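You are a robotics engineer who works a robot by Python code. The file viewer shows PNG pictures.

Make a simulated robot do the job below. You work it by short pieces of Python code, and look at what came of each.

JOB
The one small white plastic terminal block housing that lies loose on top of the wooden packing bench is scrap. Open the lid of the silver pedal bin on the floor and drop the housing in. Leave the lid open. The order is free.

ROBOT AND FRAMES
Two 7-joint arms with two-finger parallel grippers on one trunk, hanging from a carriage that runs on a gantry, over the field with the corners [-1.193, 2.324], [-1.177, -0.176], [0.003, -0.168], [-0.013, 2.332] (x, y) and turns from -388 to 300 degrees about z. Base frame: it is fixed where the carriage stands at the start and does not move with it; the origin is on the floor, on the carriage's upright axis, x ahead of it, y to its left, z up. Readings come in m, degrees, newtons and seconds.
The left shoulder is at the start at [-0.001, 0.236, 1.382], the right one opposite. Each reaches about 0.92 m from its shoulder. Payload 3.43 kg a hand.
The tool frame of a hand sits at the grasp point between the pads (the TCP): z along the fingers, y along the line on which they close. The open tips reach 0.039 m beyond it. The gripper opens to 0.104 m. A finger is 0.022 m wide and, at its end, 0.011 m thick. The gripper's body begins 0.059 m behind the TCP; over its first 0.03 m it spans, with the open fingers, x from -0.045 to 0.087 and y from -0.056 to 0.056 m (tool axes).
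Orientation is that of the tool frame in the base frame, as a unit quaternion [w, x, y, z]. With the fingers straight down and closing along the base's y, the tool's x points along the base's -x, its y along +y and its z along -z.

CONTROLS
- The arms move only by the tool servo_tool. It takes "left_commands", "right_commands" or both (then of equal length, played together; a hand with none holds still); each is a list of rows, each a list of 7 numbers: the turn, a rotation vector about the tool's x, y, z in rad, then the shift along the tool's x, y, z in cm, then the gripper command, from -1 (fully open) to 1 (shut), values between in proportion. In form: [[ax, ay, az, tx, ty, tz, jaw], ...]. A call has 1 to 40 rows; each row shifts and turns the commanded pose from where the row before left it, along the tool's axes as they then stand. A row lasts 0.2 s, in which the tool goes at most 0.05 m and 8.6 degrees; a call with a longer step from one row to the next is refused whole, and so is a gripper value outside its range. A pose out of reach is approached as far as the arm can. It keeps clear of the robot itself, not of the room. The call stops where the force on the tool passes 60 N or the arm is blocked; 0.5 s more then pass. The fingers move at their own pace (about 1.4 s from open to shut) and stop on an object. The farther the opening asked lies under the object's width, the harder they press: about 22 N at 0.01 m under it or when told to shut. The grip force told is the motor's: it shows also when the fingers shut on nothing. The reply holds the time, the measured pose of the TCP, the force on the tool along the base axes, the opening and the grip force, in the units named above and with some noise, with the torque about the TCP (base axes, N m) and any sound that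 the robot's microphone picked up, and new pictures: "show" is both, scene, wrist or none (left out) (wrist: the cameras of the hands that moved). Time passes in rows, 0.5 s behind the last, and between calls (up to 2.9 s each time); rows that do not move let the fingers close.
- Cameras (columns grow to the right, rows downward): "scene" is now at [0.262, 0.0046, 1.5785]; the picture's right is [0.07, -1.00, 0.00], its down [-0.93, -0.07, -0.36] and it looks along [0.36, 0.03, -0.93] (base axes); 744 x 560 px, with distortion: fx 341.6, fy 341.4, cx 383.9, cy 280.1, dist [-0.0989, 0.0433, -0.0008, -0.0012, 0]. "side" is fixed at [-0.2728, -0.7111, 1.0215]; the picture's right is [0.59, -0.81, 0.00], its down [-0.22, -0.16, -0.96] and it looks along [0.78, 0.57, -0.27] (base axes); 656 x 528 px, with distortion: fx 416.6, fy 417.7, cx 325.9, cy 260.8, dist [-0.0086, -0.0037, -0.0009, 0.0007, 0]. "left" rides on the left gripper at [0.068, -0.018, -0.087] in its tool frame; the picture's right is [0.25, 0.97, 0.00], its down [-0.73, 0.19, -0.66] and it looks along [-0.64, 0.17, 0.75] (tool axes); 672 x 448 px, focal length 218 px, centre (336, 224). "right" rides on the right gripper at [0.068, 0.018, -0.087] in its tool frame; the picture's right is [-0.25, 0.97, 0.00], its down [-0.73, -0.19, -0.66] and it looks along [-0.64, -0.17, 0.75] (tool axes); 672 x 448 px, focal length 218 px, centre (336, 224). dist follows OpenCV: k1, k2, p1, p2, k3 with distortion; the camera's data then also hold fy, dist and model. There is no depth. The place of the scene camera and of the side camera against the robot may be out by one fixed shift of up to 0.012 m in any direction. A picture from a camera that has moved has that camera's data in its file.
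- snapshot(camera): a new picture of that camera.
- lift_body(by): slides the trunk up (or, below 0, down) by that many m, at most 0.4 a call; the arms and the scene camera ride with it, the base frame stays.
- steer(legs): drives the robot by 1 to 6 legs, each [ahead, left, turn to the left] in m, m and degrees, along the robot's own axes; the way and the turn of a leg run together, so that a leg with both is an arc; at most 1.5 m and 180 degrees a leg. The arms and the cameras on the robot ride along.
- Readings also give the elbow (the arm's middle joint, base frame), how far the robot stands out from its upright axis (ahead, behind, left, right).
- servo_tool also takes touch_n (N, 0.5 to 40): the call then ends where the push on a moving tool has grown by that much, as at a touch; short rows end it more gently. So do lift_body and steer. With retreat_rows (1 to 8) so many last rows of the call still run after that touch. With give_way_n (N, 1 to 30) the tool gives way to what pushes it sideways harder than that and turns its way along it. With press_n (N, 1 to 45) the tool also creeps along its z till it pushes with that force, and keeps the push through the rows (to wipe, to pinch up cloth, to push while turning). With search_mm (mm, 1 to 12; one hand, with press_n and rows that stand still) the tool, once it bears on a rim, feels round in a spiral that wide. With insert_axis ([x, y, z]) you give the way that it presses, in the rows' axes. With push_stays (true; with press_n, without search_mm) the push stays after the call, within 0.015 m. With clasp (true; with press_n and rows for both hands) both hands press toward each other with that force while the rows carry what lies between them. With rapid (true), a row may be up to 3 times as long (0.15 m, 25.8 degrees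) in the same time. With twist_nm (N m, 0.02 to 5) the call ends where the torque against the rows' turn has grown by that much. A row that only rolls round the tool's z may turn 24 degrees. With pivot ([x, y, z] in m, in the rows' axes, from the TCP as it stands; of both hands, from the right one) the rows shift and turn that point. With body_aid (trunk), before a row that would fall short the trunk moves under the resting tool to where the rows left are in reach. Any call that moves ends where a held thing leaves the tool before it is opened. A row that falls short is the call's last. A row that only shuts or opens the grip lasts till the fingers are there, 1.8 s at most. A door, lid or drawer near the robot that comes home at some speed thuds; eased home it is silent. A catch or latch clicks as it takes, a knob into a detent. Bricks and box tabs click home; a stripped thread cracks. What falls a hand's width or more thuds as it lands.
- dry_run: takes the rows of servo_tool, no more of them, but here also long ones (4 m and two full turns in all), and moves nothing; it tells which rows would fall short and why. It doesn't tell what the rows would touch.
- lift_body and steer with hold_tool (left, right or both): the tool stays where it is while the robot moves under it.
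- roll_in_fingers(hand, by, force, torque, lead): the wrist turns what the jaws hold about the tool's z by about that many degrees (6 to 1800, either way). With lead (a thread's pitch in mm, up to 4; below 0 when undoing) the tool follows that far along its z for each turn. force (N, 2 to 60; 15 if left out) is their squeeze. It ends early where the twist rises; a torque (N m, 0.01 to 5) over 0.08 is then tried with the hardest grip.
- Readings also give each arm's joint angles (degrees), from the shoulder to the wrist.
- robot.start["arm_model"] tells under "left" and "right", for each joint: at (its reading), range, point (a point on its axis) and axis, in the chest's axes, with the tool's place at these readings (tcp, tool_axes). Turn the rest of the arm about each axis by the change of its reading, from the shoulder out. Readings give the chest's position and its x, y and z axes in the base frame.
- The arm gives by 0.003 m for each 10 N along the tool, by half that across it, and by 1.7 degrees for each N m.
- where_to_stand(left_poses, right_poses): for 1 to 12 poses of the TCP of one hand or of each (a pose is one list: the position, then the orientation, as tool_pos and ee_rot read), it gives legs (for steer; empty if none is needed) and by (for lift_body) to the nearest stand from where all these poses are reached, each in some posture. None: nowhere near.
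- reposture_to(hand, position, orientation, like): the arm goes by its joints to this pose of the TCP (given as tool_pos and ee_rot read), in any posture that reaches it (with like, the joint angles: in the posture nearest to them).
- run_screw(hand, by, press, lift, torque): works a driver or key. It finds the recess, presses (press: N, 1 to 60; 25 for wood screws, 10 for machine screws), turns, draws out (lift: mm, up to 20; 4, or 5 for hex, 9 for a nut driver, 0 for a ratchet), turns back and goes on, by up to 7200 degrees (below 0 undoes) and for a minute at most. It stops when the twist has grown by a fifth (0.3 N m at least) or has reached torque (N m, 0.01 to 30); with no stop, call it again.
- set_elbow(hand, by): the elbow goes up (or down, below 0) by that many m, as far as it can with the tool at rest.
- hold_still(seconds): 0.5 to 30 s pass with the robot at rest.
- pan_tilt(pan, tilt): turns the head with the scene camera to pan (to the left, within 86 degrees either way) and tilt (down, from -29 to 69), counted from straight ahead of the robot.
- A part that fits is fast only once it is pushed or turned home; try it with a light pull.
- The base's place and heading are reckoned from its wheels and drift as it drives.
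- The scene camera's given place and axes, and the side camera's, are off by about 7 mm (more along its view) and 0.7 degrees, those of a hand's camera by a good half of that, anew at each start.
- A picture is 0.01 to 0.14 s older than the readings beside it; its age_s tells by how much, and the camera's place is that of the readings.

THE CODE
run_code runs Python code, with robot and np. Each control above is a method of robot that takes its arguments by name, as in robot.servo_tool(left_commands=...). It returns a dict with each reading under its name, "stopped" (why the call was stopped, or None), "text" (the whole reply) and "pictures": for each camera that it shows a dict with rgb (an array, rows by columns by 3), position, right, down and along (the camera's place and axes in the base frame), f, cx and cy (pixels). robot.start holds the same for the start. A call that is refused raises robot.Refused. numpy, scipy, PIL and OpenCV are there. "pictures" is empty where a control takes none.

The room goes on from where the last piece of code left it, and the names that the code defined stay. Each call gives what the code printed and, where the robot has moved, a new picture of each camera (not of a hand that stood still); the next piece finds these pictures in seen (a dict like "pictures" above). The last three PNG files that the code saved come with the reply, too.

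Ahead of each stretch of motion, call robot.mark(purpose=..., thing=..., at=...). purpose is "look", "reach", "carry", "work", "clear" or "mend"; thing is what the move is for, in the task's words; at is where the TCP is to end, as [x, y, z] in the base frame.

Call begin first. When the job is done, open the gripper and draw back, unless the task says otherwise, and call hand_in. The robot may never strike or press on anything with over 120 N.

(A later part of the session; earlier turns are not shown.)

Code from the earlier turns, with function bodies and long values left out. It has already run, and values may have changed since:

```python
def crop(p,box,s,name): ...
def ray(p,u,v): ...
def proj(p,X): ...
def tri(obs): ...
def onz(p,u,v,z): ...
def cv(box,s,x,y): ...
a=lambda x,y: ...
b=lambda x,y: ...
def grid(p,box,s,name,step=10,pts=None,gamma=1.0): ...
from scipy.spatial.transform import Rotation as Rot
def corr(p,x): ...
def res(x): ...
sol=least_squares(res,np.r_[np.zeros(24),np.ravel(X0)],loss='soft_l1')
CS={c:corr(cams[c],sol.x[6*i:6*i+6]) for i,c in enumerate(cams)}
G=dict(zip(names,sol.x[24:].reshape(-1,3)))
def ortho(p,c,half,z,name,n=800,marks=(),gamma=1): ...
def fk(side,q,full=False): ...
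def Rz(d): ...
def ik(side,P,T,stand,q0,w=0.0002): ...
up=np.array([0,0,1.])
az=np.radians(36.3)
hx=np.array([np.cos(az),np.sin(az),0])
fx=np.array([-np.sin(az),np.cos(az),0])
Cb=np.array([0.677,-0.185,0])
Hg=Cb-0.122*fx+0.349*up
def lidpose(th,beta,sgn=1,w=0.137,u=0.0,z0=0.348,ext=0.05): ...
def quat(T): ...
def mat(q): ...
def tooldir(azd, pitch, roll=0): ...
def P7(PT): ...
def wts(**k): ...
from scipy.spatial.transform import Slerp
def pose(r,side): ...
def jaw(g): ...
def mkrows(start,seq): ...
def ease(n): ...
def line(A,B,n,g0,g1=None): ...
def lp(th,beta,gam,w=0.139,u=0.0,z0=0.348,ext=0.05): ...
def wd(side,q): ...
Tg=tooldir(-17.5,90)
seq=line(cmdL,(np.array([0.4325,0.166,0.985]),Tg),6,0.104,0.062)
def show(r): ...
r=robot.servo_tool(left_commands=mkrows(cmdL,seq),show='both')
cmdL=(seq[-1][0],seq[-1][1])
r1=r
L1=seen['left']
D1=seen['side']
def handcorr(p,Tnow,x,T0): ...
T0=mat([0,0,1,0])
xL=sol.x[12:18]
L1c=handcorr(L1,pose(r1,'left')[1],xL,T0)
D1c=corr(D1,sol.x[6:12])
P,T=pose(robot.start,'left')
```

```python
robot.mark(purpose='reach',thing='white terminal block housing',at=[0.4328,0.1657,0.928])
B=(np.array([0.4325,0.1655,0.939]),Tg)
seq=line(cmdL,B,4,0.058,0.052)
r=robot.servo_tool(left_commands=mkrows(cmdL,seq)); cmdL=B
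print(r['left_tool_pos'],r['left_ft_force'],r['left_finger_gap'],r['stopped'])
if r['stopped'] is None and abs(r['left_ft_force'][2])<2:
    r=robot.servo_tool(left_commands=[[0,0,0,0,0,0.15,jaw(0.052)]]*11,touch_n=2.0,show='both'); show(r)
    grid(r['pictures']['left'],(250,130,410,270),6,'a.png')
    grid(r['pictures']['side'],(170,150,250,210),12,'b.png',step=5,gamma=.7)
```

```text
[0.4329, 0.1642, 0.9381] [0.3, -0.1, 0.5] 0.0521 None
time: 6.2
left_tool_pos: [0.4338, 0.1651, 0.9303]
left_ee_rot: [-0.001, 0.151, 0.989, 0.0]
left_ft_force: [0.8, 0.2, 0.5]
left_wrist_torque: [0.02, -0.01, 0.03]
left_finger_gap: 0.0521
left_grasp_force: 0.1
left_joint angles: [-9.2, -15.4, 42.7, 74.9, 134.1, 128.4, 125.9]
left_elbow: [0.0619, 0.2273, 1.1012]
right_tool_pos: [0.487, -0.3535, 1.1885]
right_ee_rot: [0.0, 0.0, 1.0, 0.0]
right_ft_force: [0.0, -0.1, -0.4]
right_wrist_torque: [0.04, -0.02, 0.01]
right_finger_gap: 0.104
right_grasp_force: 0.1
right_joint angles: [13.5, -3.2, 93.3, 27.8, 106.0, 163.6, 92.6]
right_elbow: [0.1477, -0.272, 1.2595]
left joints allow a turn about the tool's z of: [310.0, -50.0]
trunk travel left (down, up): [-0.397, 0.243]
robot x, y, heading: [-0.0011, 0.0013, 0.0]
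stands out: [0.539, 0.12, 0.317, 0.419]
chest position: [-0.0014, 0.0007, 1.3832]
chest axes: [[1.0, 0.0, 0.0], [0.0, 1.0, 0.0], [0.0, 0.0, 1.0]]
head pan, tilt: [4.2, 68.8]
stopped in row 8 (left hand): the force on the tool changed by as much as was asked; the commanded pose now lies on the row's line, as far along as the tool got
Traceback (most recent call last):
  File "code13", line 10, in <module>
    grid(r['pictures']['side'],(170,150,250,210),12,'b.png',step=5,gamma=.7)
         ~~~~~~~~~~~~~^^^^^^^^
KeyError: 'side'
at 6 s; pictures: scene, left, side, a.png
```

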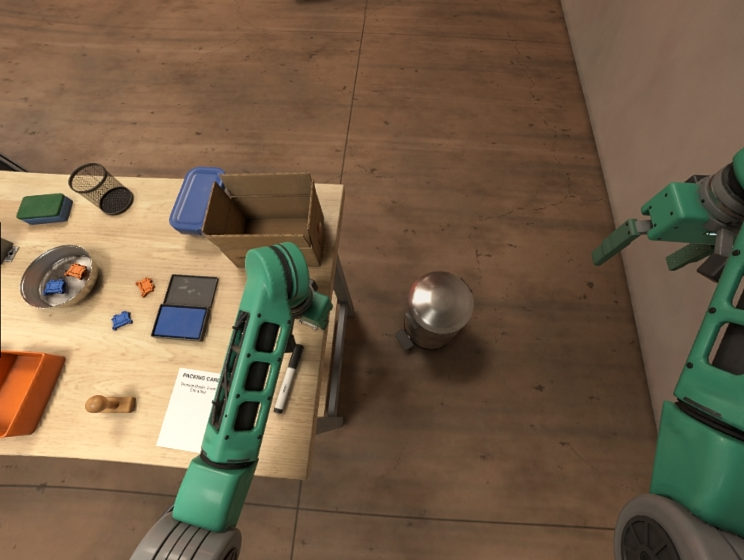

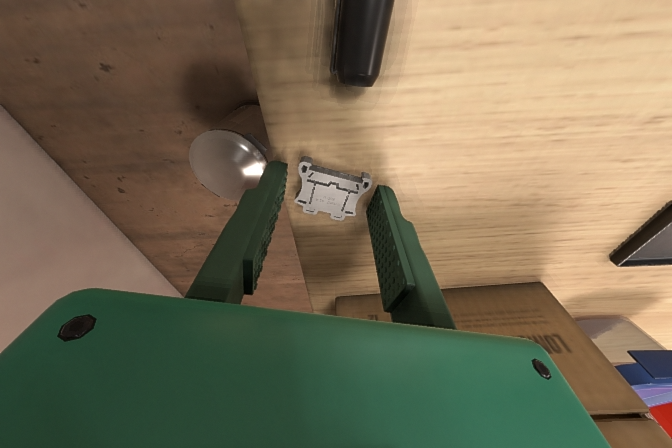

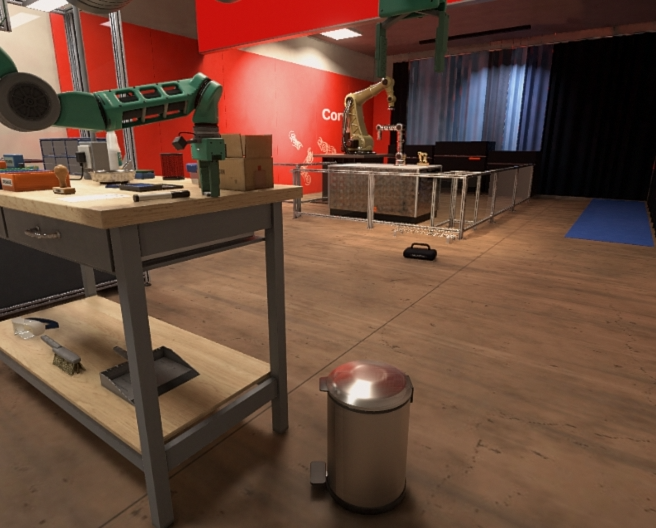

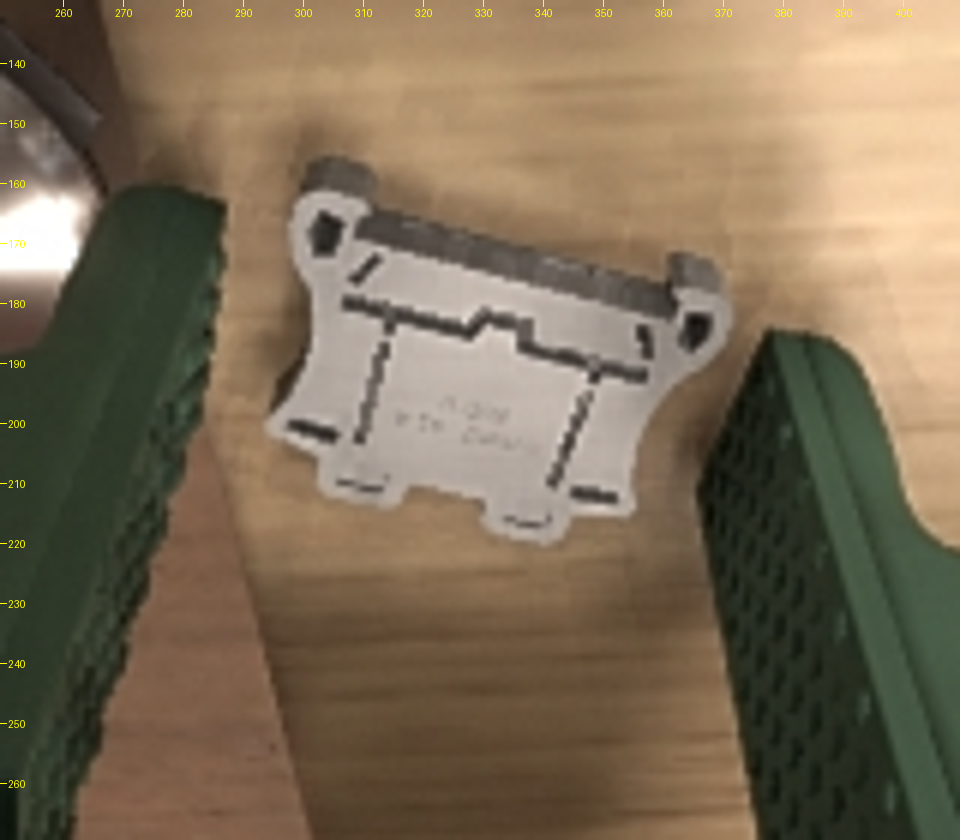

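```python
robot.mark(purpose='reach',thing='white terminal block housing',at=[0.4335,0.1652,0.929])
j=jaw(0.024)
r=robot.servo_tool(left_commands=[[0,0,0,0,0,0.0,j],[0,0,0,0,0,0.04,j],[0,0,0,0,0,0.04,j],[0,0,0,0,0,0.04,j],[0,0,0,0,0,0,j]],show='wrist')
for k in('left_tool_pos','left_ft_force','left_finger_gap','left_grasp_force','stopped'): print(k,r[k])
grid(r['pictures']['left'],(250,130,410,270),6,'a.png')
cmdL=(np.array(r['left_tool_pos']),Tg)
# plan the carry: up, then off the bench's right edge
stand=(0,-0.165,12,0.99)
for Pw,Tw in [((0.45,0.03,1.07),tooldir(-25,80)),((0.47,0.02,1.07),tooldir(-35,70)),((0.48,0.0,1.07),tooldir(-40,65))]:
    q,e,ea=ik('left',np.array(Pw),Tw,(0,0,0,1.383),np.array(r['left_joint angles']))
    pts=fk('left',q,True)[2]; W=[Rz(12)@p+np.array([0,-0.165,0.987]) for p in pts]
    print(np.round(q),e,ea,'\n',np.round(W[1:],3),Rz(12)@(np.array(Pw)-[0,0,1.383])+[0,-0.165,0.987])
for azd,pitch,roll in ((-35,45,0),(-40,50,0),(-45,55,0),(-40,50,-20),(-30,55,-20)):
    T=tooldir(azd,pitch,roll); tip=np.array([0.665,-0.178,0.44])
    q,e,ea=ik('left',tip-0.027*T[:,2],T,stand,np.array([-30,20,20,20,130,60,130.]),w=2e-5); print('  left',azd,pitch,np.round(q),round(e,4),round(ea,1),round(wd('left',q),3))
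```

```text
left_tool_pos [0.434, 0.1651, 0.93]
left_ft_force [0.1, -0.3, 2.2]
left_finger_gap 0.0407
left_grasp_force 22.2
stopped None
[-25. -10.  54.  75. 126. 140. 126.] 2.290857227660196e-06 0.0012068165963277178 
 [[-0.049  0.066  0.987]
 [-0.077  0.072  0.828]
 [ 0.058  0.042  0.736]
 [ 0.179  0.015  0.762]
 [ 0.398 -0.034  0.885]
 [ 0.409 -0.037  0.816]] [ 0.4339 -0.0421  0.674 ]
[-23. -10.  48.  82. 141. 124. 126.] 7.352875791357881e-07 0.00046868843676012366 
 [[-0.049  0.066  0.987]
 [-0.077  0.071  0.828]
 [ 0.048  0.047  0.722]
 [ 0.169  0.023  0.749]
 [ 0.388 -0.019  0.876]
 [ 0.41  -0.028  0.81 ]] [ 0.4556 -0.0477  0.674 ]
[-23.  -9.  45.  83. 148. 117. 127.] 1.417993375354388e-06 0.0010796558481680019 
 [[-0.049  0.066  0.987]
 [-0.075  0.071  0.827]
 [ 0.049  0.046  0.719]
 [ 0.17   0.022  0.744]
 [ 0.389 -0.023  0.868]
 [ 0.416 -0.037  0.805]] [ 0.4695 -0.0652  0.674 ]
  left -35 45 [-32.  47. -13.  38. 164.  33. 167.] 0.0095 14.0 0.696
  left -40 50 [-32.  50. -13.  37. 164.  43. 157.] 0.0132 15.7 0.697
  left -45 55 [-32.  53. -13.  35. 164.  50. 147.] 0.0197 16.2 0.699
  left -40 50 [-32.  48. -13.  42. 164.  48. 172.] 0.0184 15.6 0.692
  left -30 55 [-31.  49. -13.  42. 164.  54. 172.] 0.0245 9.7 0.692
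at 8 s; pictures: scene, left, side, a.png
```

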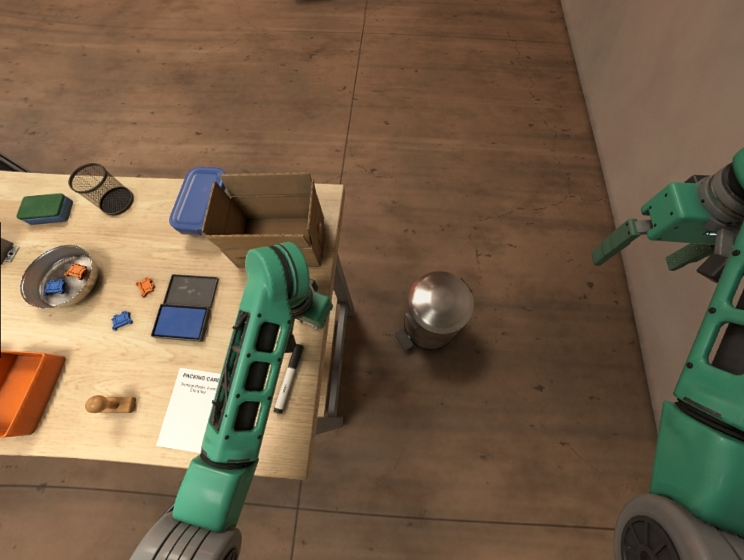

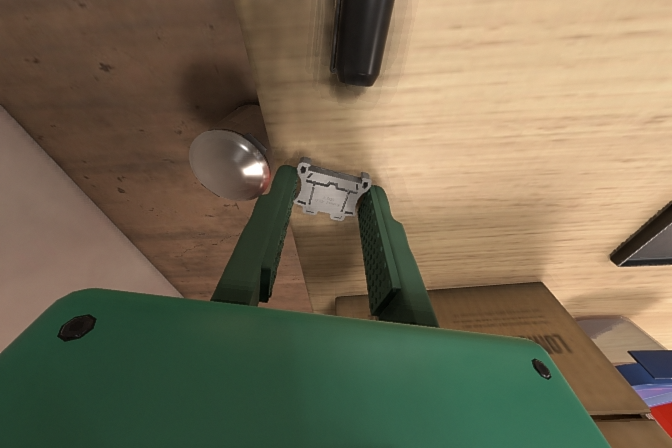

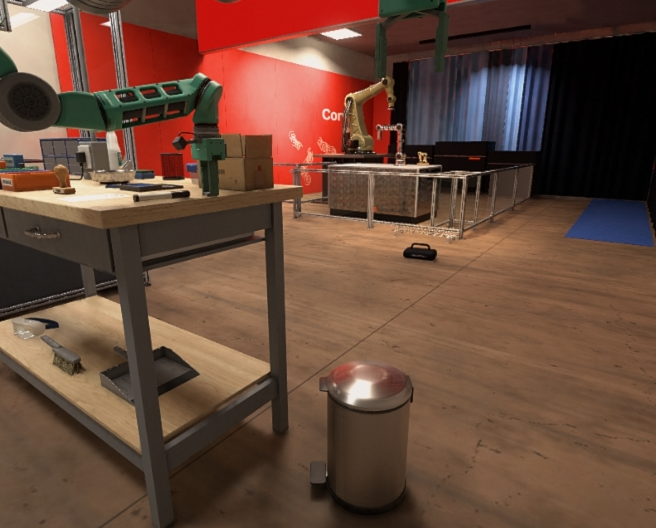

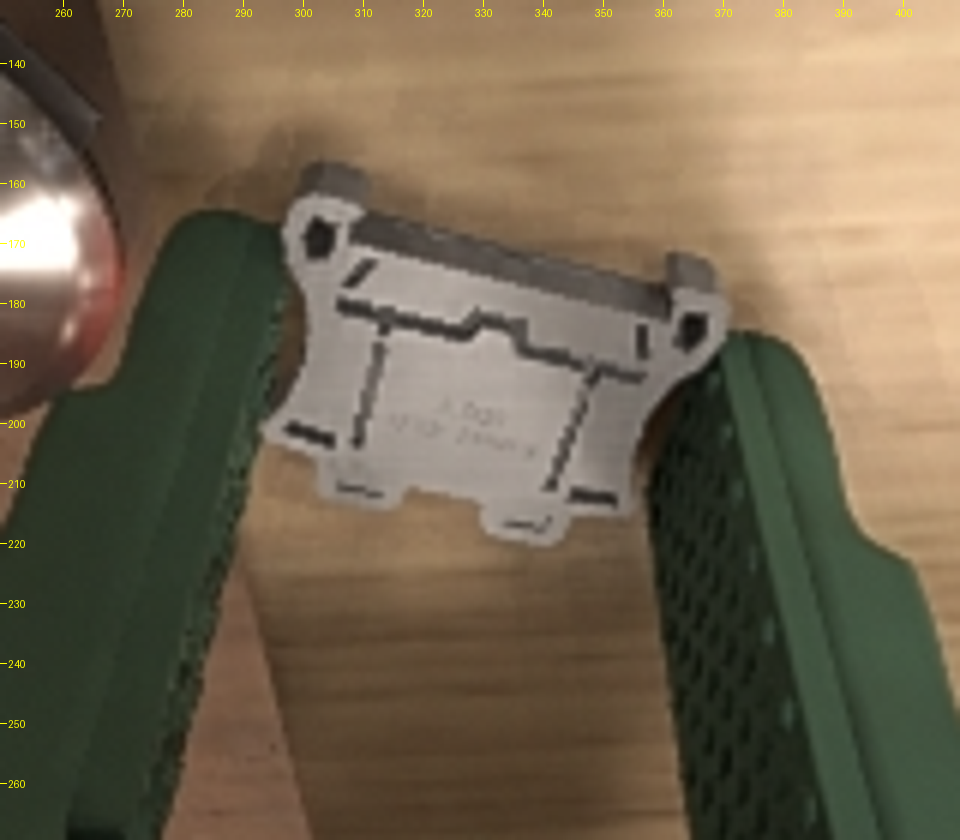

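```python
def ang(T):
    z=T[:,2]; a=np.degrees(np.arctan2(z[1],z[0])); p=np.degrees(np.arcsin(-z[2])); M=tooldir(a,p).T@T
    return np.round([a,p,np.degrees(np.arctan2(M[1,0],M[0,0]))])
for j5 in (100,130,150):
  for j6 in (20,45,70):
    q=np.array([-32,30,10,25,j5,j6,150.]); P,T=fk('left',q); print(j5,j6,ang(Rz(12)@T),np.round(Rz(12)@P+[0,-0.165,0.987],3))
for hd in (4,8,12):
  stand=(0,-0.165,hd,0.987); print('heading',hd)
  for gam in (24,30):
    q,e,ea=ik('right',*lp(0,8,gam,ext=0.026),stand,np.array([-20,10,10,10,0,40,-110.])); print('  R',gam,np.round(q),round(e,4),round(ea,1),round(wd('right',q),3))
  q,e,ea=ik('right',*lp(105,8,0,ext=0.022),stand,np.array([20,10,40,10,-95,55,66.])); print('  R end',np.round(q),round(e,4),round(ea,1),round(wd('right',q),3))
  for azd,pitch,roll in ((0,35,30),(0,45,30),(10,45,40),(-10,30,30),(-10,40,30)):
    T=tooldir(azd,pitch,roll); tip=np.array([0.66,-0.175,0.45])
    q,e,ea=ik('left',tip-0.027*T[:,2],T,stand,np.array([-30,20,20,20,130,60,130.]),w=2e-5); print('  left',azd,pitch,roll,np.round(q),round(e,4),round(ea,1),round(wd('left',q),3))
```

```text
100 20 [ -1.  28. 109.] [ 0.646 -0.122  0.453]
100 45 [ 24.  33. 108.] [ 0.623 -0.046  0.438]
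100 70 [ 50.  37. 111.] [0.569 0.012 0.426]
130 20 [-5. 36. 78.] [ 0.629 -0.133  0.427]
130 45 [18. 51. 81.] [ 0.587 -0.077  0.388]
130 70 [52. 62. 97.] [ 0.519 -0.041  0.364]
150 20 [-11.  40.  55.] [ 0.618 -0.148  0.415]
150 45 [ 3. 60. 53.] [ 0.564 -0.112  0.368]
150 70 [38. 79. 73.] [ 0.49  -0.094  0.343]
heading 4
  R 24 [ -26.   28.    8.   10.   -1.   24. -100.] 0.0 0.0 0.701
  R 30 [ -26.   22.   22.    4.    4.   14. -100.] 0.0 0.0 0.691
  R end [ 12.  39.  20.   9. -94.  55.  68.] 0.0 0.0 0.692
  left 0 35 30 [-28.  31. -13.  63. 146.  39. 172.] 0.0104 7.9 0.655
  left 0 45 30 [-29.  37. -13.  57. 144.  49. 172.] 0.0039 2.6 0.666
  left 10 45 40 [-31.  39. -13.  54. 136.  55. 172.] 0.0089 4.9 0.673
  left -10 30 30 [-27.  28. -13.  62. 150.  24. 172.] 0.0038 3.1 0.657
  left -10 40 30 [-27.  18.  21.  37. 150.  33. 169.] 0.0 0.0 0.66
heading 8
  R 24 [ -23.   18.   21.    8.    2.   22. -102.] 0.0 0.0 0.691
  R 30 [ -23.   15.   31.    3.    8.   13. -103.] 0.0 0.0 0.681
  R end [ 16.  29.  32.   8. -96.  55.  70.] 0.0 0.0 0.678
  left 0 35 30 [-31.  34. -13.  58. 147.  37. 172.] 0.011 8.0 0.665
  left 0 45 30 [-32.  40. -13.  52. 145.  46. 172.] 0.0048 2.9 0.677
  left 10 45 40 [-34.  43. -13.  49. 137.  53. 172.] 0.0108 5.5 0.682
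  left -10 30 30 [-30.  32. -13.  57. 151.  22. 172.] 0.0041 3.2 0.668
  left -10 40 30 [-31.  24.  18.  33. 150.  31. 170.] 0.0 0.0 0.672
heading 12
  R 24 [ -20.   10.   28.   10.    5.   21. -104.] 0.0 0.0 0.682
  R 30 [ -20.    8.   39.    2.   12.   13. -106.] 0.0 0.0 0.671
  R end [ 21.  22.  40.   9. -97.  55.  71.] 0.0 0.0 0.665
  left 0 35 30 [-34.  38. -13.  53. 149.  34. 172.] 0.0119 8.2 0.675
  left 0 45 30 [-35.  44. -13.  46. 147.  43. 172.] 0.0062 3.4 0.687
  left 10 45 40 [-37.  46. -13.  44. 139.  50. 172.] 0.0135 6.1 0.69
  left -10 30 30 [-33.  36. -13.  51. 152.  19. 172.] 0.0045 3.3 0.679
  left -10 40 30 [-34.  30.  14.  29. 151.  28. 170.] 0.0 0.0 0.683
at 8 s; pictures: none, as the robot has not moved
```

```python
def bez(A,Cs,B,n,g):
    pts=[A[0]]+[np.array(c) for c in Cs]+[B[0]]
    sl=Slerp([0,1],Rot.from_matrix([A[1],B[1]])); out=[]
    for s in ease(n):
        p=[np.array(x,float) for x in pts]
        while len(p)>1: p=[(1-s)*p[i]+s*p[i+1] for i in range(len(p)-1)]
        out.append((p[0],sl(min(1,s*s*(3-2*s))).as_matrix(),g))
    return out
B=(np.array([0.445,0.045,1.06]),tooldir(-20,85))
seq=bez(cmdL,[cmdL[0]+[0,0,0.06],cmdL[0]+[0,-0.02,0.125]],B,10,0.024)
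rows=mkrows(cmdL,seq); print(np.round(rows,2)); d=robot.dry_run(left_commands=rows)['text']; print(d)
if 'every row' in d:
    robot.mark(purpose='carry',thing='white terminal block housing',at=list(map(float,B[0])))
    r=robot.servo_tool(left_commands=rows,show='wrist'); show(r); cmdL=B
```

```text
[[ 0.   -0.    0.   -0.01 -0.02 -1.16  0.54]
 [ 0.   -0.    0.   -0.05 -0.13 -1.59  0.54]
 [ 0.   -0.01  0.   -0.13 -0.32 -1.88  0.54]
 [ 0.   -0.01  0.01 -0.27 -0.62 -2.    0.54]
 [ 0.   -0.02  0.01 -0.47 -1.   -1.92  0.54]
 [ 0.   -0.02  0.01 -0.69 -1.42 -1.64  0.54]
 [ 0.   -0.01  0.01 -0.89 -1.79 -1.24  0.54]
 [ 0.   -0.01  0.   -1.01 -2.02 -0.78  0.54]
 [ 0.   -0.    0.   -1.   -2.   -0.37  0.54]
 [ 0.   -0.    0.   -0.82 -1.65 -0.1   0.54]]
every row is in reach
time: 10.6
left_tool_pos: [0.4453, 0.0461, 1.0596]
left_ee_rot: [0.043, 0.172, 0.984, -0.009]
left_ft_force: [0.5, -0.9, 0.1]
left_wrist_torque: [-0.02, 0.01, -0.01]
left_finger_gap: 0.0407
left_grasp_force: 21.4
left_joint angles: [-23.2, -8.9, 52.8, 73.5, 120.3, 147.2, 123.8]
left_elbow: [0.1054, 0.1917, 1.1328]
right_tool_pos: [0.487, -0.3534, 1.1885]
right_ee_rot: [0.0, 0.0, 1.0, 0.0]
right_ft_force: [-0.4, 0.4, 1.2]
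right_wrist_torque: [-0.04, 0.02, 0.01]
right_finger_gap: 0.104
right_grasp_force: 0.0
right_joint angles: [13.5, -3.2, 93.3, 27.8, 106.0, 163.6, 92.6]
right_elbow: [0.1477, -0.272, 1.2595]
left joints allow a turn about the tool's z of: [310.0, -60.0]
trunk travel left (down, up): [-0.397, 0.243]
robot x, y, heading: [-0.0011, 0.0013, 0.0]
stands out: [0.539, 0.111, 0.329, 0.419]
chest position: [-0.0014, 0.0007, 1.3832]
chest axes: [[1.0, 0.0, -0.0001], [0.0, 1.0, 0.0], [0.0001, 0.0, 1.0]]
head pan, tilt: [4.2, 68.8]
at 11 s; pictures: scene, left, side
```

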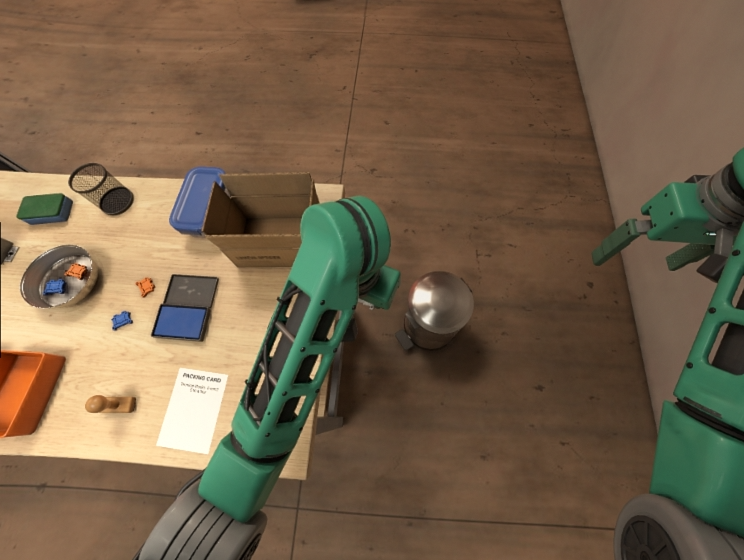

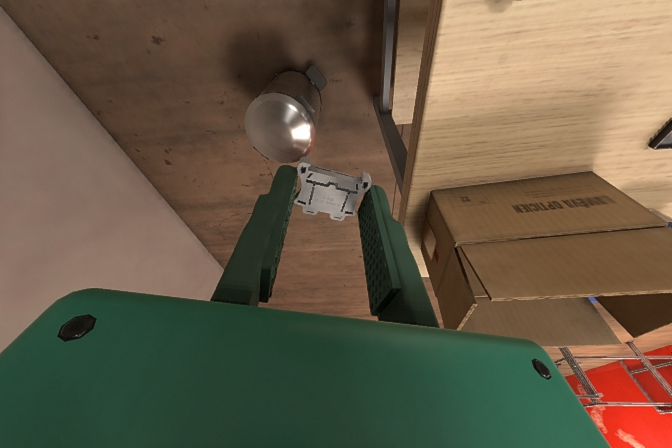

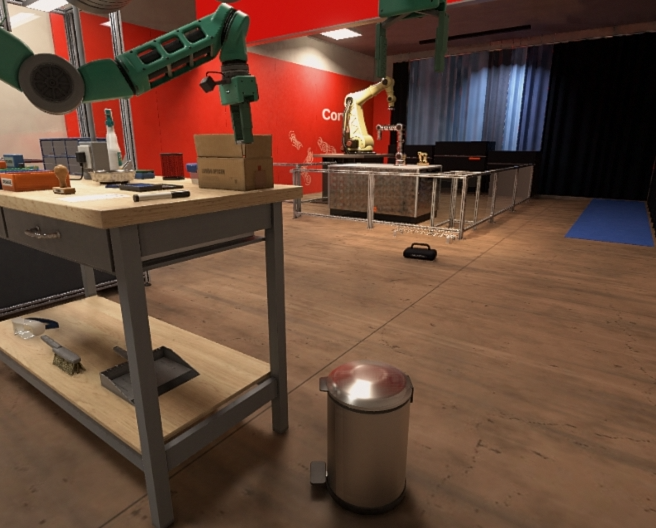

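```python
robot.mark(purpose='carry',thing='white terminal block housing',at=[0.427,-0.029,1.06])
r=robot.steer(legs=[[-0.016,-0.166,12.0]]); show(r)
```

```text
time: 12.3
left_tool_pos: [0.4266, -0.0302, 1.0589]
left_ee_rot: [0.044, 0.069, 0.997, -0.004]
left_ft_force: [0.9, -1.0, -0.5]
left_wrist_torque: [-0.01, -0.03, 0.02]
left_finger_gap: 0.0407
left_grasp_force: 21.8
left_joint angles: [-23.1, -8.9, 52.7, 73.4, 120.4, 147.2, 123.8]
left_elbow: [0.0633, 0.0394, 1.1333]
right_tool_pos: [0.5507, -0.4114, 1.1903]
right_ee_rot: [0.0, -0.104, 0.995, 0.0]
right_ft_force: [0.0, -0.6, 0.0]
right_wrist_torque: [-0.01, 0.01, 0.01]
right_finger_gap: 0.104
right_grasp_force: 0.1
right_joint angles: [13.5, -3.2, 93.3, 27.8, 106.0, 163.6, 92.6]
right_elbow: [0.2015, -0.4026, 1.2612]
trunk travel left (down, up): [-0.397, 0.243]
robot x, y, heading: [0.0004, -0.1664, 11.9]
stands out: [0.539, 0.111, 0.329, 0.419]
chest position: [-0.0012, -0.1658, 1.3836]
chest axes: [[0.9785, 0.2062, 0.0], [-0.2062, 0.9785, -0.0003], [-0.0001, 0.0003, 1.0]]
head pan, tilt: [4.2, 68.8]
at 12 s; pictures: scene, right, left, side
```

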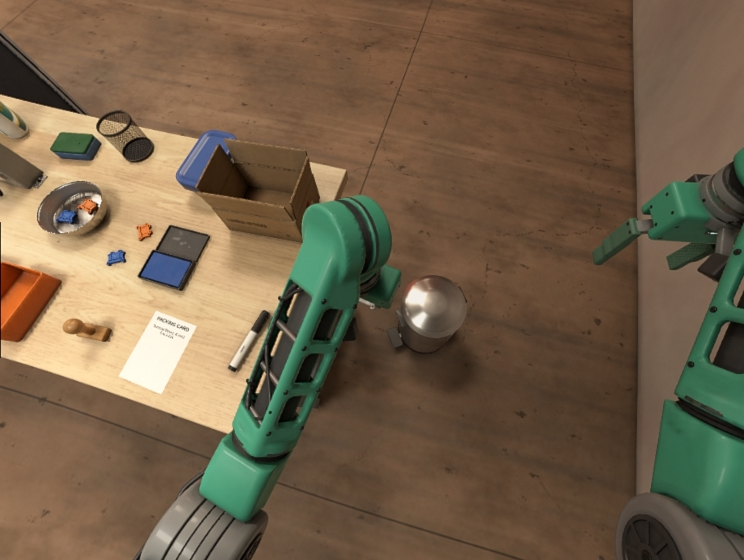

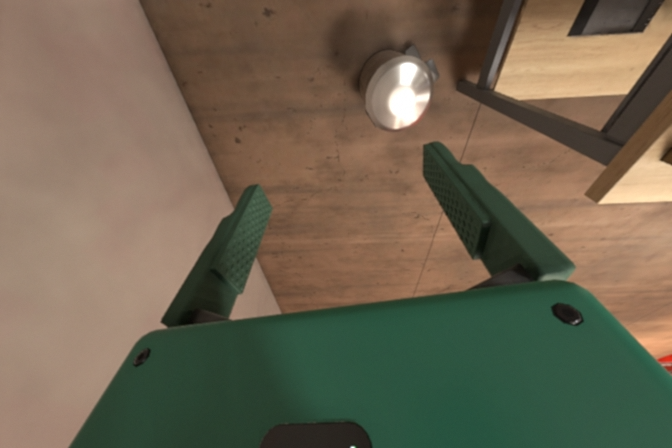

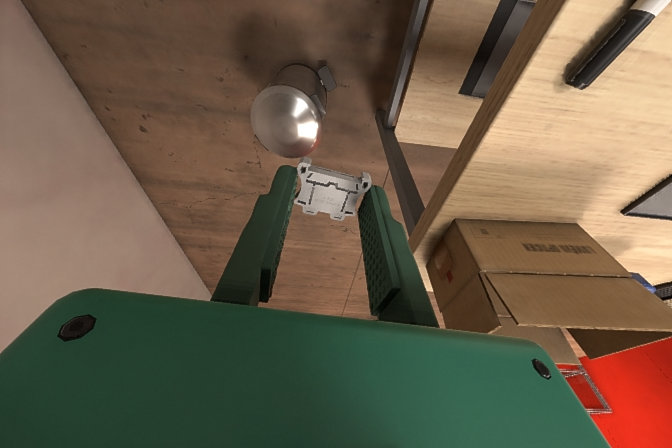

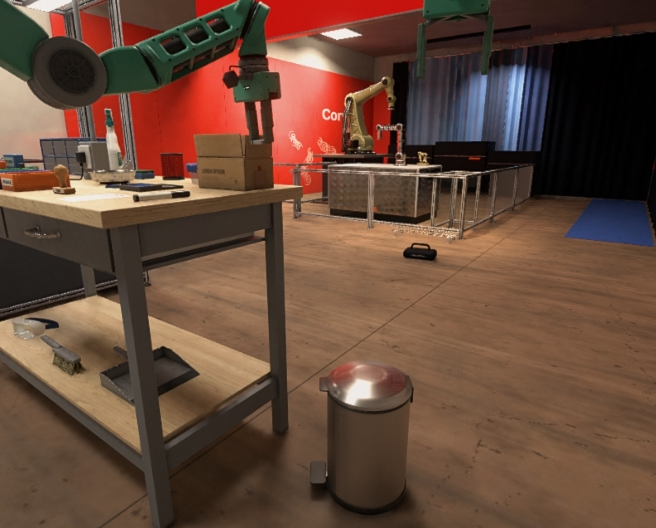

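```python
r2=r; S2=seen['scene']
def scorr(p,hd):
    x=sol.x[0:6]; return corr(p,np.r_[Rz(hd)@x[:3],Rz(hd)@x[3:]])
S2c=scorr(S2,11.9)
print('pred',proj(S2c,[G['tfar'],G['pedal'],G['tabA'],G['tabB'],G['tnear']]))
for nm,uv,z in (('elbow L edge',(143,555),1.133),('elbow L edge2',(175,495),1.133),('elbow R edge',(267,520),1.133),('forearm L',(233,432),1.165),('forearm L2',(283,290),1.22),('wrist L',(303,215),1.27)): print(nm,onz(S2c,*uv,z))
grid(S2,(320,150,480,370),5,'a.png',pts=proj(S2c,[G['tfar'],G['pedal'],G['tabA'],G['tabB'],G['hinA'],G['hinB']]),gamma=.7)
```

```text
pred [[345.6134 169.1286]
 [394.4567 337.439 ]
 [395.0608 310.2459]
 [401.2361 326.2818]
 [241.1109 437.8269]]
elbow L edge [0.0285 0.1055 1.133 ]
elbow L edge2 [0.0916 0.0998 1.133 ]
elbow R edge [ 0.1008 -0.0169  1.133 ]
forearm L [0.1836 0.0487 1.165 ]
forearm L2 [0.3514 0.0349 1.22  ]
wrist L [0.426  0.0269 1.27  ]
at 12 s; pictures: a.png
```

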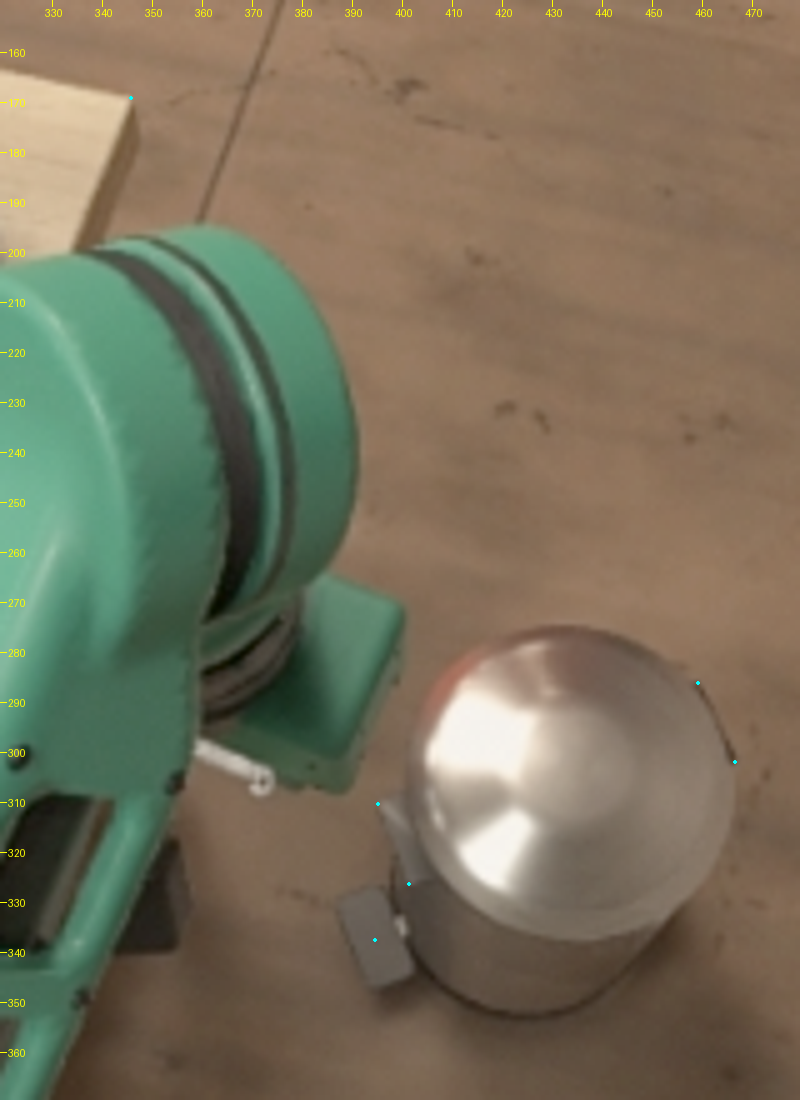

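```python
robot.mark(purpose='reach',thing='lid of the pedal bin',at=[0.551,-0.411,0.797])
r=robot.lift_body(by=-0.393); show(r)
```

```text
time: 17.5
left_tool_pos: [0.4271, -0.0299, 0.6665]
left_ee_rot: [0.044, 0.069, 0.997, -0.004]
left_ft_force: [-0.3, 1.2, -0.5]
left_wrist_torque: [-0.01, -0.02, 0.02]
left_finger_gap: 0.0407
left_grasp_force: 22.2
left_joint angles: [-23.1, -8.1, 50.8, 74.8, 120.1, 147.5, 123.5]
left_elbow: [0.0632, 0.0423, 0.7411]
right_tool_pos: [0.5511, -0.4115, 0.7975]
right_ee_rot: [0.0, -0.104, 0.995, 0.0]
right_ft_force: [-0.5, -0.5, -0.7]
right_wrist_torque: [0.0, 0.01, 0.0]
right_finger_gap: 0.104
right_grasp_force: 0.0
right_joint angles: [13.5, -3.3, 92.2, 29.3, 105.1, 164.7, 91.6]
right_elbow: [0.1986, -0.4033, 0.8675]
trunk travel left (down, up): [-0.004, 0.636]
robot x, y, heading: [-0.0014, -0.1687, 11.8]
stands out: [0.538, 0.109, 0.329, 0.419]
chest position: [0.0001, -0.1657, 0.9941]
chest axes: [[0.9784, 0.2065, 0.0], [-0.2065, 0.9784, 0.0], [0.0, 0.0, 1.0]]
head pan, tilt: [4.2, 68.8]
at 18 s; pictures: scene, right, left, side
```

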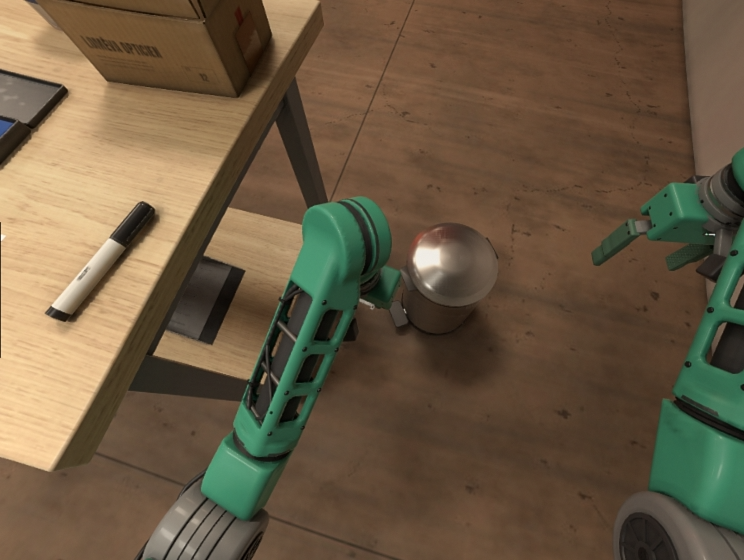

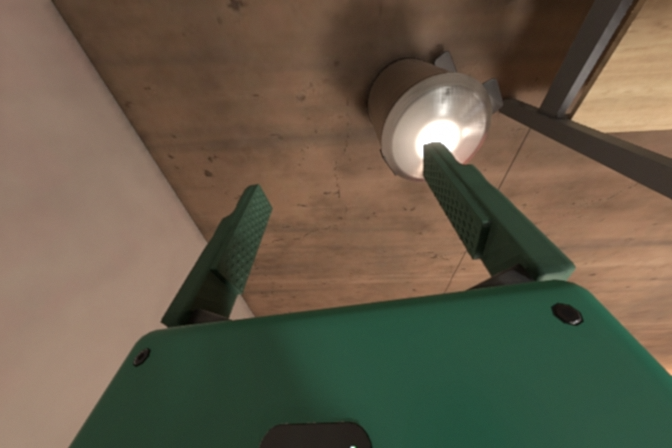

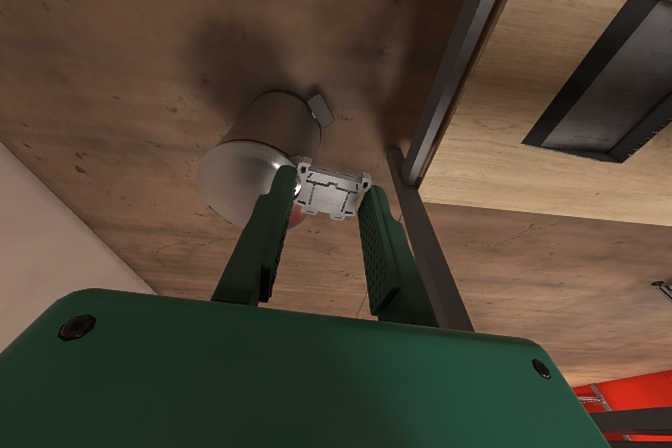

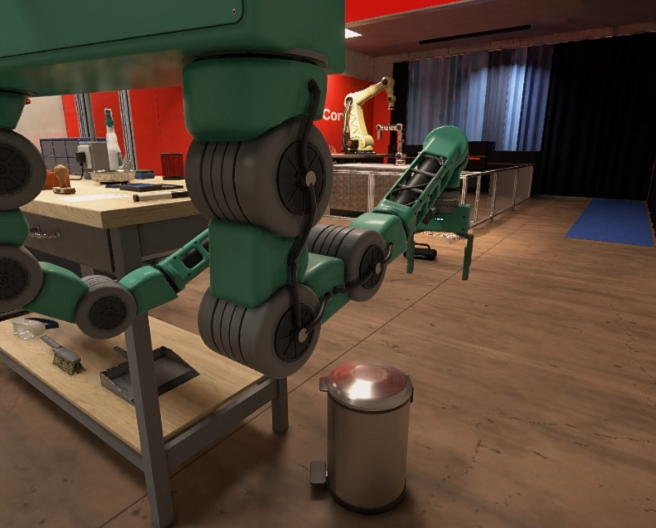

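```python
r3=r; V3=dict(seen)
stand=(0.0,-0.1657,11.9,0.992)
def wfk(side,q,full=False):
    P,T,pts=fk(side,q,True); Rb=Rz(stand[2]); o=np.array([stand[0],stand[1],stand[3]])
    return (Rb@P+o,Rb@T,[Rb@p+o for p in pts]) if full else (Rb@P+o,Rb@T)
print(wfk('right',r3['right_joint angles'])[0],r3['right_tool_pos'])
cmdR=(np.array(r3['right_tool_pos']),mat(r3['right_ee_rot']))
Gp=lp(0,12,22,w=0.138,u=-0.006,ext=0.028)
Pre=(Gp[0]-0.08*Gp[1][:,2],Gp[1])
qg,e,ea=ik('right',*Gp,stand,np.array([-20,5,20,20,10,30,-110.])); print(np.round(qg),e,wd('right',qg))
qp,e,ea=ik('right',*Pre,stand,np.array([-22,-15,20,50,10,20,-110.])); print(np.round(qp),e,wd('right',qp),Pre[0])
for seed in ([-22,-35,90,2,10,30,-110.],[-22,-25,60,20,10,30,-110.],[-22,0,-10,70,10,10,-110.]):
    q,e,ea=ik('right',*Pre,stand,np.array(seed)); print('  alt',np.round(q),e)
q0=np.array(r3['right_joint angles'])
for s in np.linspace(0,1,11):
    P,T,pts=wfk('right',q0+(qp-q0)*s,True); print(round(s,1),np.round(P,3),ang(T),np.round(pts[5],3))
```

```text
[ 0.551  -0.4103  0.7954] [0.5511, -0.4115, 0.7975]
[ -22.   11.   22.   15.   19.   25. -116.] 2.13048788151681e-06 0.6861984982973696
[ -24.  -21.   45.   33.   41.   18. -134.] 1.4014635040667114e-05 0.6202811093305387 [ 0.4992 -0.1185  0.3885]
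  alt [ -24.  -21.   66.    2.   22.   27. -119.] 6.460321183532553e-06
  alt [ -24.  -22.   63.    8.   25.   25. -121.] 4.214847661794254e-06
  alt [ -24.  -16.   27.   50.   55.   15. -147.] 2.61044717133538e-05
0.0 [ 0.551 -0.41   0.795] [117.  90. 106.] [ 0.551 -0.411  1.01 ]
0.1 [ 0.555 -0.443  0.749] [ -96.   72. -140.] [ 0.562 -0.377  0.953]
0.2 [ 0.564 -0.468  0.721] [ -90.   54. -168.] [ 0.565 -0.343  0.895]
0.3 [ 0.581 -0.478  0.705] [-82.  38. 162.] [ 0.559 -0.309  0.836]
0.4 [ 0.604 -0.467  0.695] [-72.  23. 130.] [ 0.544 -0.278  0.778]
0.5 [ 0.629 -0.432  0.682] [-60.  10.  96.] [ 0.522 -0.25   0.72 ]
0.6 [ 0.646 -0.375  0.657] [-44.   2.  59.] [ 0.492 -0.227  0.664]
0.7 [ 0.647 -0.304  0.615] [-26.  -1.  20.] [ 0.455 -0.209  0.61 ]
0.8 [ 0.625 -0.228  0.554] [ -8.   1. -18.] [ 0.413 -0.198  0.559]
0.9 [ 0.576 -0.162  0.476] [  9.  10. -55.] [ 0.367 -0.195  0.512]
1.0 [ 0.499 -0.119  0.388] [ 24.  22. -90.] [ 0.318 -0.2    0.469]
at 18 s; pictures: none, as the robot has not moved
```

```python
def approach(n=24,az0=-35,k=1.6):
    out=[]; aP=ang(Pre[1])
    for s in ease(n):
        a=az0+(24.3-az0)*s**k; p=90+(22-90)*s
        r0=az0-11.9; ro=r0+(-90-r0)*s+ (a-az0-(24.3-az0)*s)*(1-s)
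        P=cmdR[0]+(Pre[0]-cmdR[0])*s+np.array([-0.03,0,0.02])*4*s*(1-s)
        out.append((P,tooldir(a,p,ro),0.104+(0.045-0.104)*min(1,s*1.2)))
    out[-1]=(Pre[0],Pre[1],0.045)
    return out
seqA=approach()
q=q0.copy()
for P,T,g in seqA:
    q,e,ea=ik('right',P,T,stand,q); pts=wfk('right',q,True)[2]; print(np.round(q),round(e,4),np.round(P,3),np.round(pts[5],2),np.round(pts[3],2))
rows=mkrows(cmdR,seqA); rr=np.array(rows); print(np.degrees(np.linalg.norm(rr[:,:3],axis=1)).max(),np.linalg.norm(rr[:,3:6],axis=1).max())
def swing(ths,w=0.138,u=-0.006):
    return [(*lp(t,12,22*max(0,1-t/30),w=w,u=u,ext=0.026),0.02) for t in ths]
print(robot.dry_run(right_commands=rows)['text'])
print(robot.dry_run(right_commands=mkrows(cmdR,seqA+swing([0,10,20,30,40,50,60,70,80,90,100,105,110])))['text'])
```

```text
[ 12.  -7.  91.  34. 106. 162.  92.] 0.0 [ 0.547 -0.405  0.79 ] [ 0.54 -0.4   1.  ] [ 0.19 -0.4   0.85]
[ 11. -10.  90.  40. 108. 159.  93.] 0.0 [ 0.543 -0.396  0.78 ] [ 0.53 -0.39  0.99] [ 0.19 -0.39  0.84]
[  9. -14.  88.  46. 110. 155.  94.] 0.0 [ 0.538 -0.387  0.769] [ 0.52 -0.37  0.98] [ 0.18 -0.39  0.83]
[  7. -17.  85.  53. 112. 151.  96.] 0.0 [ 0.532 -0.376  0.757] [ 0.51 -0.36  0.97] [ 0.16 -0.39  0.81]
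[  5. -21.  82.  59. 115. 145.  98.] 0.0 [ 0.527 -0.365  0.743] [ 0.49 -0.34  0.95] [ 0.15 -0.38  0.8 ]
[  3. -24.  79.  65. 117. 139. 101.] 0.0 [ 0.521 -0.352  0.727] [ 0.48 -0.33  0.94] [ 0.14 -0.38  0.78]
[ -0. -27.  76.  70. 120. 133. 103.] 0.0 [ 0.516 -0.339  0.711] [ 0.46 -0.31  0.92] [ 0.12 -0.38  0.77]
[ -3. -30.  73.  74. 122. 126. 106.] 0.0 [ 0.511 -0.325  0.693] [ 0.44 -0.29  0.89] [ 0.1  -0.38  0.76]
[ -6. -32.  69.  78. 124. 119. 109.] 0.0 [ 0.506 -0.31   0.674] [ 0.43 -0.28  0.87] [ 0.09 -0.38  0.75]
[ -9. -35.  66.  81. 126. 111. 112.] 0.0 [ 0.502 -0.295  0.654] [ 0.41 -0.26  0.85] [ 0.07 -0.39  0.74]
[-12. -36.  62.  83. 128. 103. 115.] 0.0 [ 0.498 -0.28   0.634] [ 0.4  -0.25  0.82] [ 0.06 -0.39  0.73]
[-14. -37.  59.  84. 129.  95. 119.] 0.0 [ 0.495 -0.265  0.613] [ 0.38 -0.23  0.79] [ 0.05 -0.4   0.73]
[-17. -38.  56.  84. 130.  87. 122.] 0.0 [ 0.493 -0.25   0.591] [ 0.36 -0.22  0.76] [ 0.04 -0.4   0.72]
[-19. -38.  52.  84. 131.  79. 125.] 0.0 [ 0.491 -0.235  0.57 ] [ 0.35 -0.21  0.73] [ 0.03 -0.41  0.72]
[-21. -38.  49.  82. 131.  70. 128.] 0.0 [ 0.49  -0.22   0.548] [ 0.34 -0.21  0.7 ] [ 0.02 -0.41  0.71]
[-23. -37.  46.  81. 130.  62. 131.] 0.0 [ 0.49  -0.205  0.526] [ 0.33 -0.2   0.67] [ 0.02 -0.42  0.71]
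[-24. -35.  43.  78. 129.  54. 134.] 0.0 [ 0.49  -0.191  0.505] [ 0.32 -0.2   0.64] [ 0.02 -0.42  0.7 ]
[-25. -33.  39.  76. 128.  46. 138.] 0.0 [ 0.49  -0.178  0.484] [ 0.32 -0.2   0.61] [ 0.02 -0.42  0.7 ]
[-25. -30.  36.  73. 125.  38. 142.] 0.0 [ 0.491 -0.165  0.465] [ 0.31 -0.2   0.58] [ 0.03 -0.41  0.69]
[-25. -27.  31.  70. 120.  31. 148.] 0.0 [ 0.493 -0.154  0.446] [ 0.31 -0.2   0.55] [ 0.03 -0.41  0.69]
[-25. -23.  26.  68. 114.  24. 156.] 0.0 [ 0.494 -0.143  0.429] [ 0.31 -0.2   0.53] [ 0.04 -0.41  0.68]
[-25. -17.  19.  67. 104.  19. 166.] 0.0 [ 0.496 -0.134  0.413] [ 0.31 -0.2   0.51] [ 0.04 -0.4   0.68]
[-25.  -1. -12.  81.  97.  15. 172.] 0.0005 [ 0.498 -0.125  0.4  ] [ 0.32 -0.2   0.49] [ 0.05 -0.4   0.66]
[-24.   1. -13.  79.  96.  12. 172.] 0.0035 [ 0.499 -0.119  0.388] [ 0.32 -0.2   0.48] [ 0.05 -0.39  0.66]
5.949978836705647 2.652996557335919
right hand would fall short: row 23, 24 (row 23: joint 7 at its end (1 is at the shoulder); short by 0.003 m and 1.0 degrees; another posture of the arm reaches the last pose; with body_aid the robot looks for a place from which the rows are in reach)
right hand would fall short: row 23, 24, 25, 26, 27, 28, 29, 31, 32, 33, 34, 35, 36, 37 (row 23: joint 7 at its end (1 is at the shoulder); short by 0.003 m and 1.0 degrees; another posture of the arm reaches the last pose; with body_aid the robot looks for a place from which the rows are in reach)
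at 18 s; pictures: scene, side
```

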